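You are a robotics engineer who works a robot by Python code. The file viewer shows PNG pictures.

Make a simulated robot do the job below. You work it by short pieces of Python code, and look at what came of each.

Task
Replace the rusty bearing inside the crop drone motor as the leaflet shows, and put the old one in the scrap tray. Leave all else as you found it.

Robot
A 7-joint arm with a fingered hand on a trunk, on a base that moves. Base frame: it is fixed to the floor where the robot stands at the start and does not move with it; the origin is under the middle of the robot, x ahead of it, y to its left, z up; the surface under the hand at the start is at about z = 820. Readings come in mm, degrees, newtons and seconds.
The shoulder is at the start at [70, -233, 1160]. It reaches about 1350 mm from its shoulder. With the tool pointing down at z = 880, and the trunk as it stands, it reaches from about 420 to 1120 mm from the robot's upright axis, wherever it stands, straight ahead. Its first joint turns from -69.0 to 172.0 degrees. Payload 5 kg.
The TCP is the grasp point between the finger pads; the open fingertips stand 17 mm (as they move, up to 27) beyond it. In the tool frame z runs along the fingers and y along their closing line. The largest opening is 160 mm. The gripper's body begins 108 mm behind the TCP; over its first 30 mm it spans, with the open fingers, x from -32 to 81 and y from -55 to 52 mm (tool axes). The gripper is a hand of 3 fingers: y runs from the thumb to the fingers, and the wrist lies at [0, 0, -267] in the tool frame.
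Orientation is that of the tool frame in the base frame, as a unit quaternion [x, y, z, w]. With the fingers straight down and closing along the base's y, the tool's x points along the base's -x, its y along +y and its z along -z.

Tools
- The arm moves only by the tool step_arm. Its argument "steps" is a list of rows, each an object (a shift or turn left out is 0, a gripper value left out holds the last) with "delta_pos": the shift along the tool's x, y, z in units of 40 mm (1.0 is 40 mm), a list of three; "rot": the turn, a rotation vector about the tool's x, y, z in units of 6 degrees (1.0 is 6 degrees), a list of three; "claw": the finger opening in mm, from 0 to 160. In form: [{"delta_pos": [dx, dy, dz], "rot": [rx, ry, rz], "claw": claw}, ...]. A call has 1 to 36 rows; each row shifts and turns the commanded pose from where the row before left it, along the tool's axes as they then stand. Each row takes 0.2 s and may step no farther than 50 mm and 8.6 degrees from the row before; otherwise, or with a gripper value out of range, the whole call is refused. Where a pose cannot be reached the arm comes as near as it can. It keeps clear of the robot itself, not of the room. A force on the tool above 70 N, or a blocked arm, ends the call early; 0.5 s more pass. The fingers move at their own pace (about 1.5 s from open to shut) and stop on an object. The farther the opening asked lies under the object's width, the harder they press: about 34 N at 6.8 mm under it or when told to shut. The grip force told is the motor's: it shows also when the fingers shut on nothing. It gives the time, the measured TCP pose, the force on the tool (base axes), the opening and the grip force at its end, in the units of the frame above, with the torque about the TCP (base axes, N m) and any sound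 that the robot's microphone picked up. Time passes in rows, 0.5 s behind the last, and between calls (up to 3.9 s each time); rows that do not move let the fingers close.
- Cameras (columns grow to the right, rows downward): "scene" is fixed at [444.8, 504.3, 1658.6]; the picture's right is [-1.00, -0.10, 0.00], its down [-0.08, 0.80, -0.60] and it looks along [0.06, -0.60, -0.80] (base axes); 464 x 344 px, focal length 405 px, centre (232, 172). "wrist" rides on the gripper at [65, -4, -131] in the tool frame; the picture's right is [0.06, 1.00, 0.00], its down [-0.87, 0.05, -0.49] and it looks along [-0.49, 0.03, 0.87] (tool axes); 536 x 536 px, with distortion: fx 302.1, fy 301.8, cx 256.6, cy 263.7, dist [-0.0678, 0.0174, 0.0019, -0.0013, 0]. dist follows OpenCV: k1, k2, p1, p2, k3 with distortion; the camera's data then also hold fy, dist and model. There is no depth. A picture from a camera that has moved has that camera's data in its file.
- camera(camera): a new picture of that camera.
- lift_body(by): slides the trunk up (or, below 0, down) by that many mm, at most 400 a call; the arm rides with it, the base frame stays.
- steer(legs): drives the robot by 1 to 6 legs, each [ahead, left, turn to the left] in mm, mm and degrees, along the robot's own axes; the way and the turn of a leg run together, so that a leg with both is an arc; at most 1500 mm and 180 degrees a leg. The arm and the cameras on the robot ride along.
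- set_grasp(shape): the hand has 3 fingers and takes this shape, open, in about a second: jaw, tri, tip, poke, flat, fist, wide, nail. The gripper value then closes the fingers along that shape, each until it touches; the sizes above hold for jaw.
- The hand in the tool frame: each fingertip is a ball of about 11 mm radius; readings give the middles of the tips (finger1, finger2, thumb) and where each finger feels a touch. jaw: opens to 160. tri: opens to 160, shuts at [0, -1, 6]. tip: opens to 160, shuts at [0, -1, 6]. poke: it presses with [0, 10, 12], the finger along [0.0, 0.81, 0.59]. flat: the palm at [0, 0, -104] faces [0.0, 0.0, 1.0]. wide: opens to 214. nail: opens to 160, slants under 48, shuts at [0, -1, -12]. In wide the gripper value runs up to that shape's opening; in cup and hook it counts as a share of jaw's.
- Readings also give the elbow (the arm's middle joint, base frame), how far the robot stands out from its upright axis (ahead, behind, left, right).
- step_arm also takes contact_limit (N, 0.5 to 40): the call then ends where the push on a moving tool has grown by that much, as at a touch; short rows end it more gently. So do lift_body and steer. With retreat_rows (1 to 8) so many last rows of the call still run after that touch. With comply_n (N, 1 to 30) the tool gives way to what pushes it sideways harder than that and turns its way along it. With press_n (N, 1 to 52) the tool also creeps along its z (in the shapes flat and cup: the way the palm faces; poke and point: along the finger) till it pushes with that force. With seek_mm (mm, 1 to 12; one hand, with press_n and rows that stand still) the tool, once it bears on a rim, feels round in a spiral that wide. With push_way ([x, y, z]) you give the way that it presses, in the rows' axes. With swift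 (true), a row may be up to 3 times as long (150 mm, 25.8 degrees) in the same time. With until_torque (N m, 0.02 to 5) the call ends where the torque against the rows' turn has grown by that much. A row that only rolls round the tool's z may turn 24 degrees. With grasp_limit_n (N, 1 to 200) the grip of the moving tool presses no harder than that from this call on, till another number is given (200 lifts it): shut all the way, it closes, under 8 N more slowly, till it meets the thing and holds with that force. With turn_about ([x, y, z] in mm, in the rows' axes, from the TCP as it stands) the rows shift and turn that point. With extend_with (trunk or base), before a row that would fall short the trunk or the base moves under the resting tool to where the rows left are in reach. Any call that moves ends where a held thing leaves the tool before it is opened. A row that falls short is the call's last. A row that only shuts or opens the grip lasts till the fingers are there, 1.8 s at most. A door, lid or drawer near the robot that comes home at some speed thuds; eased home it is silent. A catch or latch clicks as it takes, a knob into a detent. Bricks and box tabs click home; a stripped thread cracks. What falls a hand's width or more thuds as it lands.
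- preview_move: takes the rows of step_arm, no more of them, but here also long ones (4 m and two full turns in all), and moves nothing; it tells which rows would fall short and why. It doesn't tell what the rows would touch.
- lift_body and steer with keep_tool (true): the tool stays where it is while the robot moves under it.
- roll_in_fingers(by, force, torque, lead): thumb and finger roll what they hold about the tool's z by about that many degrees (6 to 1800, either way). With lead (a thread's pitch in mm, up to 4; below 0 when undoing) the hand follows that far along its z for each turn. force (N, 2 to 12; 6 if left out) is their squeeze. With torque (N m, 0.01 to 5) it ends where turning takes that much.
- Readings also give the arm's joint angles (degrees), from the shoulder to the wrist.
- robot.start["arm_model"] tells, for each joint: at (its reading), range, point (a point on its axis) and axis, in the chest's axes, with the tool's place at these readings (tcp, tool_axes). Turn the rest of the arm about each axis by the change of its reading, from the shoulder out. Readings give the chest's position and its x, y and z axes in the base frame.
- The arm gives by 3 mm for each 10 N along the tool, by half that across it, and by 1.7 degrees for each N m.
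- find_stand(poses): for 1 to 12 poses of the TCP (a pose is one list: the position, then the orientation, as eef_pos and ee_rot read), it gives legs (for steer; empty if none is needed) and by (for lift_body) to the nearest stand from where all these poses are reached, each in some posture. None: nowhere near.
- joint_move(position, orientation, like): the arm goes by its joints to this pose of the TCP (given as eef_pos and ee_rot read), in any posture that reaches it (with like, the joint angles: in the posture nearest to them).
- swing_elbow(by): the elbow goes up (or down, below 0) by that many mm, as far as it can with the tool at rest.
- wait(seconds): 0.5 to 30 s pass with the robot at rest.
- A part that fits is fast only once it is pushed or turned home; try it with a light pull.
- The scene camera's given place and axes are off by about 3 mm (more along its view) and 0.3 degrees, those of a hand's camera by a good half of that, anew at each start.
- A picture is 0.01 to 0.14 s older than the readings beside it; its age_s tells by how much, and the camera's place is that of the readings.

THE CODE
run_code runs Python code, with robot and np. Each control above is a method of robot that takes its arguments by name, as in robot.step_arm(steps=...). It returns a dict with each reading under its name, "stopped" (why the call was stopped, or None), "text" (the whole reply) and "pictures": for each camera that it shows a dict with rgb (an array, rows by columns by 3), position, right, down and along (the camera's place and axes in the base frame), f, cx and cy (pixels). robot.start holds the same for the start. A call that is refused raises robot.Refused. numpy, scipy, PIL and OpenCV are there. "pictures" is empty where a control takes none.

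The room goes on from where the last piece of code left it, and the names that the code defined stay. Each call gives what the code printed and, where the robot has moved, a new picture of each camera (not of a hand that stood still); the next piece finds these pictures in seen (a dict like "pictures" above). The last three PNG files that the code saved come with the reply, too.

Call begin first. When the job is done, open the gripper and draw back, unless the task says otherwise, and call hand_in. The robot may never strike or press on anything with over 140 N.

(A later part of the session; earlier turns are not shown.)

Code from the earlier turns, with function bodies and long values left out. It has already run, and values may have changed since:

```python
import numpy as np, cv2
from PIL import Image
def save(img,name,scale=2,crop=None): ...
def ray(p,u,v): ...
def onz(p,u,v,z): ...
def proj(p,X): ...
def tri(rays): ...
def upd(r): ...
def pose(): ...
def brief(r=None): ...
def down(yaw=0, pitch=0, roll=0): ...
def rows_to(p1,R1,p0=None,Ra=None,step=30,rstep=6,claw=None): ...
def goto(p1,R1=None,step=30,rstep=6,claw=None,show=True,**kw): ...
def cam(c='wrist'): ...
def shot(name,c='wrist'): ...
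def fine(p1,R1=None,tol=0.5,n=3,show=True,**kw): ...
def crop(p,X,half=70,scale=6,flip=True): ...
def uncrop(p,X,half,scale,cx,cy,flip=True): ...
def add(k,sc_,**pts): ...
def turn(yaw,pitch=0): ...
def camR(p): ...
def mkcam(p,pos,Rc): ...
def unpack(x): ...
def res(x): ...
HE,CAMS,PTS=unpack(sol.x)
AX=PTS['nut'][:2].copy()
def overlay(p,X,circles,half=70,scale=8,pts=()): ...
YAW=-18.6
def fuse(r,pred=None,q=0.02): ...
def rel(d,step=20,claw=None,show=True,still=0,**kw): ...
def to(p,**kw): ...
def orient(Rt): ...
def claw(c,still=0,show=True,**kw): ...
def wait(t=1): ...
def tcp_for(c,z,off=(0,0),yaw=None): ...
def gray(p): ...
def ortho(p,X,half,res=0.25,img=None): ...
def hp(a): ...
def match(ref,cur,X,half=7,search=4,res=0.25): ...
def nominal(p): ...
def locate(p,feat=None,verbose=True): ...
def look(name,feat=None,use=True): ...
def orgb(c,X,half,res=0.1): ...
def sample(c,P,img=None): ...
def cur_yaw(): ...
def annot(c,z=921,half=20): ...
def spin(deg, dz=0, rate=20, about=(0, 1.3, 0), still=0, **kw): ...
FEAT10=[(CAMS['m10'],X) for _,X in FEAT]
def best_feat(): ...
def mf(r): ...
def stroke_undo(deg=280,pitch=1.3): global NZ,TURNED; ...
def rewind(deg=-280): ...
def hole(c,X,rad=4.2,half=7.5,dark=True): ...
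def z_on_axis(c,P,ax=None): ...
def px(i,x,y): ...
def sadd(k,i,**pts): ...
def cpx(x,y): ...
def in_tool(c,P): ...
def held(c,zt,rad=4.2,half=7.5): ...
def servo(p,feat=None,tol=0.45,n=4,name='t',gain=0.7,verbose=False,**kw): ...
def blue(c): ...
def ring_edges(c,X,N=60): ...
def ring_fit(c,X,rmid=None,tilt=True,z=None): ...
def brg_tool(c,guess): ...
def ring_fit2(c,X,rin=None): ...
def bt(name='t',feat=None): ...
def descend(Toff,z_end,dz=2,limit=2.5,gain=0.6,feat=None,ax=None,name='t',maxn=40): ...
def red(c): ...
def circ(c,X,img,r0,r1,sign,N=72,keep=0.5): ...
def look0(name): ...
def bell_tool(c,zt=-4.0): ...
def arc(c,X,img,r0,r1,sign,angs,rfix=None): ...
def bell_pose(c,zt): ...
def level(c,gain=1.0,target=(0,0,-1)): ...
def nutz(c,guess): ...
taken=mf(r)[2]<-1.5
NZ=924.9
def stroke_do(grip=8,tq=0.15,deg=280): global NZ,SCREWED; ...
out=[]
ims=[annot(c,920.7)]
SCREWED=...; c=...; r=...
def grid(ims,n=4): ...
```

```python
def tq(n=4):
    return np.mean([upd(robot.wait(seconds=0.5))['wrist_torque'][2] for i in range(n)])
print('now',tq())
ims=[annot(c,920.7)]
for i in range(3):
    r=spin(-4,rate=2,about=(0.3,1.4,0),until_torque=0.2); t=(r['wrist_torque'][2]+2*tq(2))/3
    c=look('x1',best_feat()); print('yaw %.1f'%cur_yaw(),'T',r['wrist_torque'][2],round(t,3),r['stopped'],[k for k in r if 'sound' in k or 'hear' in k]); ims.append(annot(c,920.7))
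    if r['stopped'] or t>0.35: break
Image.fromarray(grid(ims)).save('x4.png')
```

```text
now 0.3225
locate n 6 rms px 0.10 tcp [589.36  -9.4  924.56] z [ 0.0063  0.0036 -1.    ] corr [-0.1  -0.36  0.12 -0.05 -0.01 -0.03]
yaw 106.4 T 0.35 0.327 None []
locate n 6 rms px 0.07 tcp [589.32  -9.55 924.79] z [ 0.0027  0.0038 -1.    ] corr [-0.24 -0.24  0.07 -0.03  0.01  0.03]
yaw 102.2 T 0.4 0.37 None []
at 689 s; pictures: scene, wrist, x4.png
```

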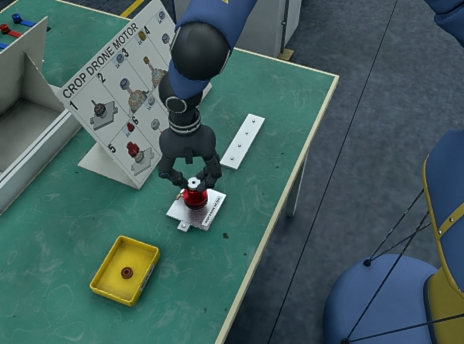

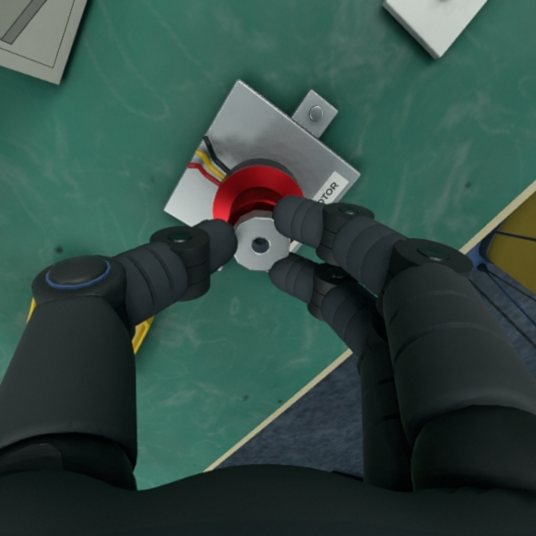

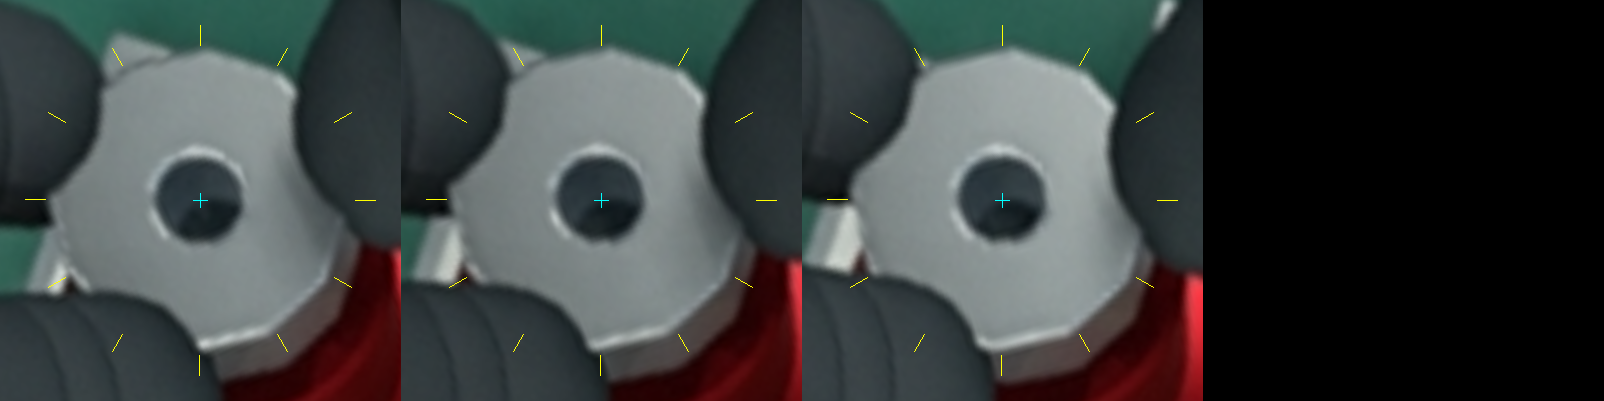

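```python
r=rel([0,0,2],step=1,still=3); c=look('z0',best_feat()); print(np.round(nutz(c,920.7),2))
r=rel([0,0,-1.8],step=1,still=1,show=False)
claw(50,still=1); c=look('z1',best_feat())
rel([0,0,35],step=8,show=False); claw(120,show=False)
spin(-(cur_yaw()-YAW),rate=20,about=(0,0,0))
r=goto([565,0,950],down(YAW,20),show=False)
r=goto([560,0,935],down(YAW,50)); upd(robot.wait(seconds=0.5))
c=look('z2',FEAT10,use=False)
cs=[(*AX,920.9,15),(*AX,910.9,15),(*AX,905,18),(*AX,876,29.2)]
Image.fromarray(np.hstack([overlay(cc,[*AX,900],cs,52,8) for cc in [CAMS['m10'],c]])).save('z2.png')
```

```text
t 690.2 pos [588.6, -9.9, 924.8] yaw 102.2 z [-0.     0.003 -1.   ] F [0.4, -4.3, -2.0] T [-0.05, -0.01, 0.34] open 15.8 gf 18.1 stop None
    mean force [1.08, -4.01, -2.1]
    touch [[9.7, 10.3, 5.6], [-10.2, 11.2, 5.7], [0.4, -12.1, 5.5]]
    joints allow a turn about the tool's z of [190.0, -160.0]
    est [589.24  -9.59 926.58]
locate n 6 rms px 0.07 tcp [589.52  -9.63 924.98] z [ 0.0018  0.0036 -1.    ] corr [-0.21 -0.49  0.23 -0.04 -0.    0.02]
[9.2086e+02 1.0000e-02]
t 692.5 pos [588.3, -8.4, 924.0] yaw 101.6 z [ 0.003  0.003 -1.   ] F [0.6, -0.3, 0.3] T [0.03, -0.01, 0.04] open 48.3 gf 0.0 stop None
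    mean force [-0.03, -1.68, 0.03]
    joints allow a turn about the tool's z of [190.0, -160.0]
    tips [[15.1, 36.3, 6.7], [-14.7, 35.3, 7.5], [0.3, -36.9, 5.2]]
locate n 9 rms px 0.12 tcp [589.36  -8.65 924.48] z [ 0.0022  0.004  -1.    ] corr [-0.04 -0.82  0.89 -0.05 -0.02  0.04]
t 701.1 pos [561.2, -0.7, 936.8] yaw -18.6 z [ 0.728 -0.242 -0.641] F [0.3, -0.3, -0.2] T [0.0, -0.01, 0.02] open 117.2 gf 0.1 stop None
    joints allow a turn about the tool's z of [20.0, -210.0]
locate n 13 rms px 0.10 tcp [ 5.6034e+02 -2.6000e-01  9.3565e+02] z [ 0.7274 -0.2413 -0.6424] corr [-0.07 -0.94 -0.1  -0.04  0.    0.14]
at 702 s; pictures: scene, wrist, z2.png
```

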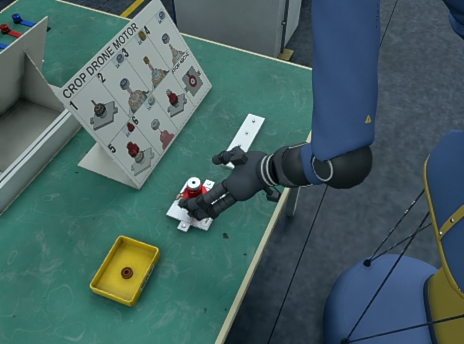

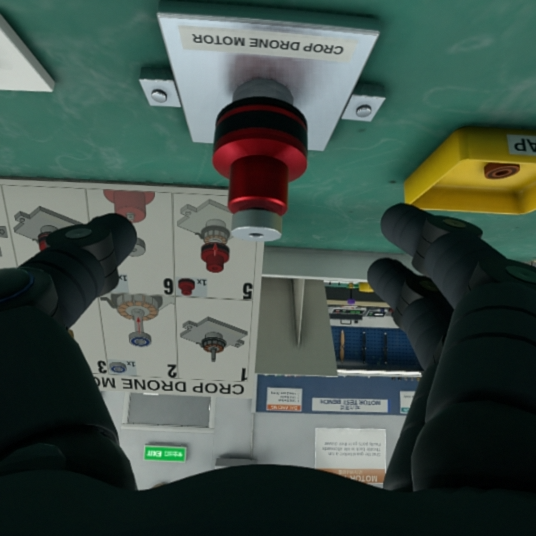

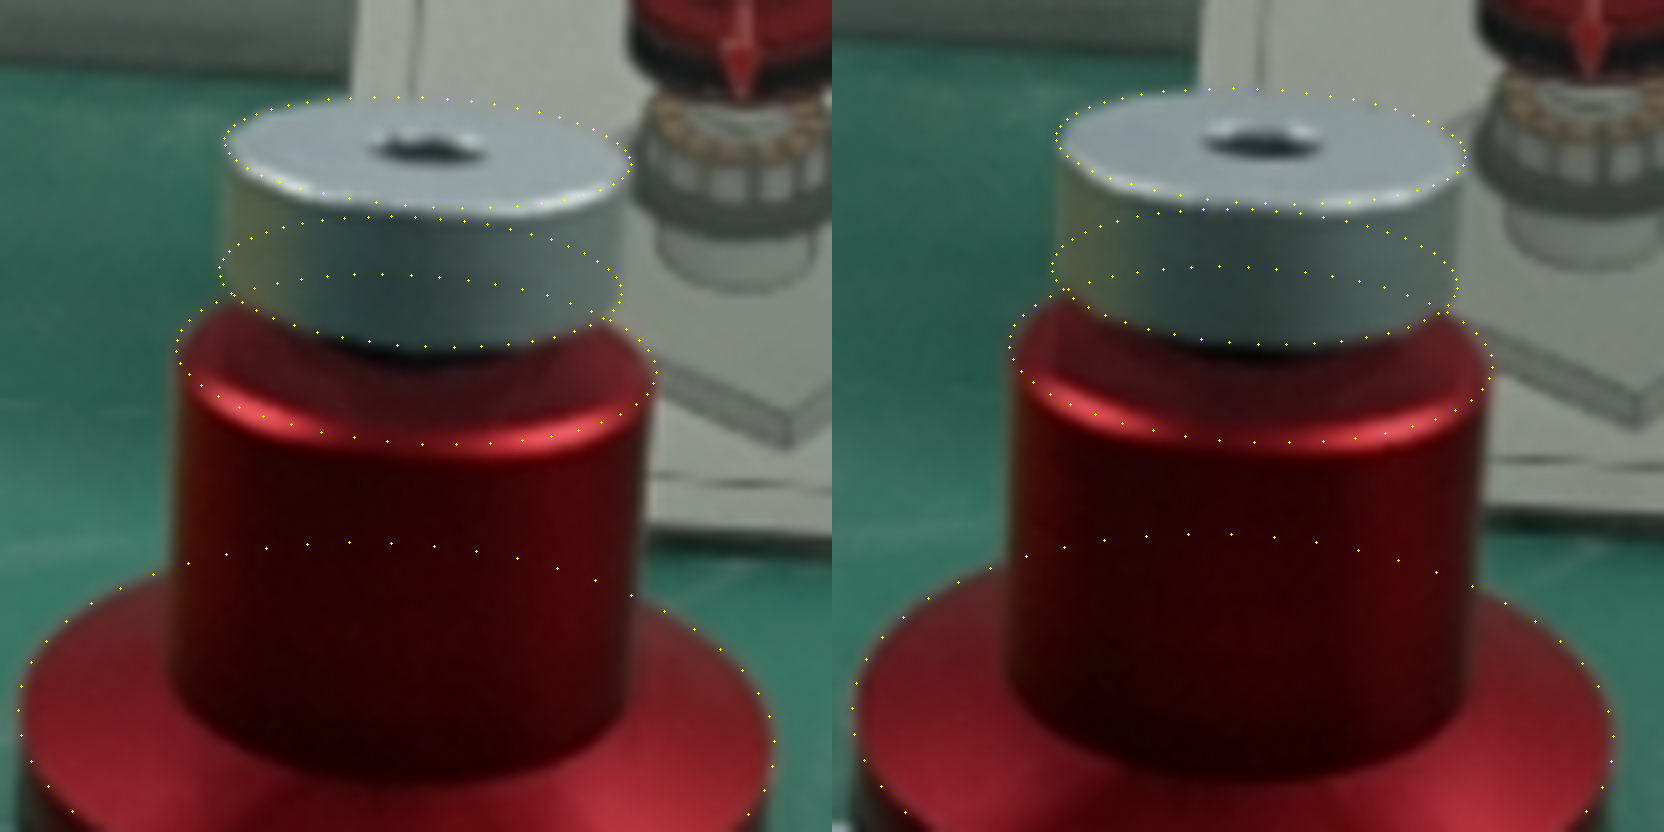

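```python
r=goto([545,5,1000],down(YAW,25),show=False)
r=goto([600,-20,1090],down(YAW,0),claw=160)
r=wait(2)
a=robot.start['pictures']['scene']['rgb']; b=cam('scene')['rgb']
save(np.hstack([a[60:330,60:300],b[60:330,60:300]]),'final.png',3)
```

```text
t 705.2 pos [601.0, -20.8, 1087.3] yaw -18.6 z [-0.002  0.002 -1.   ] F [-0.8, 0.5, -0.7] T [-0.06, 0.0, 0.01] open 159.8 gf 0.1 stop None
    joints allow a turn about the tool's z of [70.0, -280.0]
t 707.2 pos [600.9, -21.1, 1086.9] yaw -18.6 z [-0.001  0.004 -1.   ] F [1.5, -0.8, -0.1] T [-0.01, -0.02, 0.0] open 159.8 gf 0.1 stop None
    mean force [0.02, -0.04, 0.16]
at 707 s; pictures: scene, wrist, final.png
```

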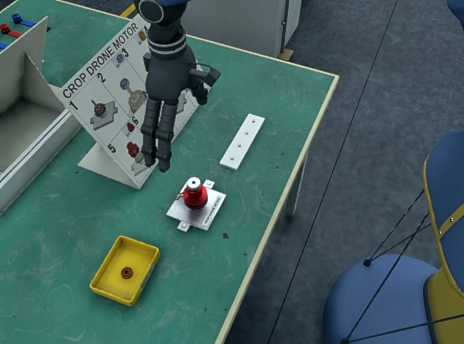

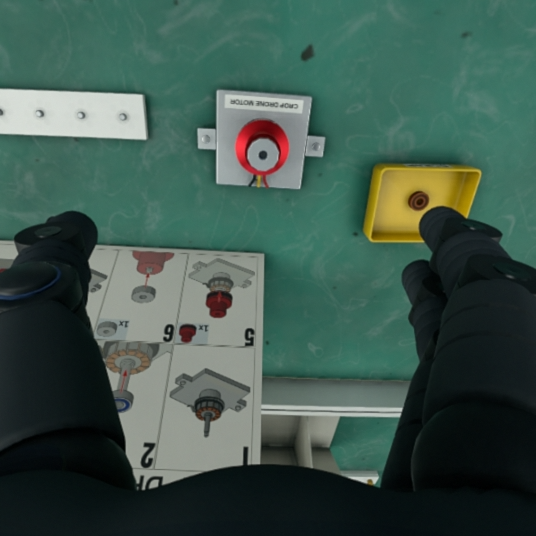

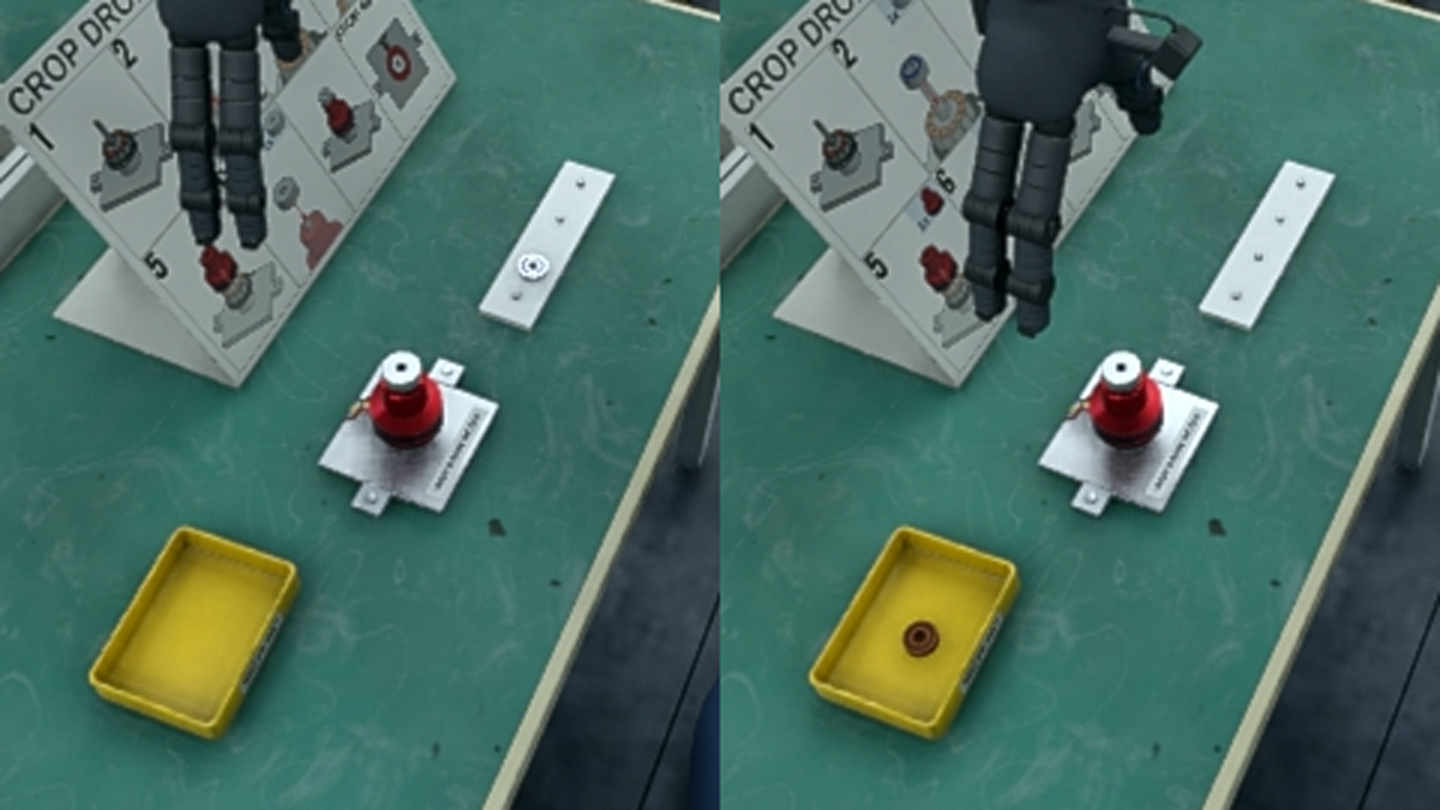

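Request:
hand_in()

```text
Handed in.
```

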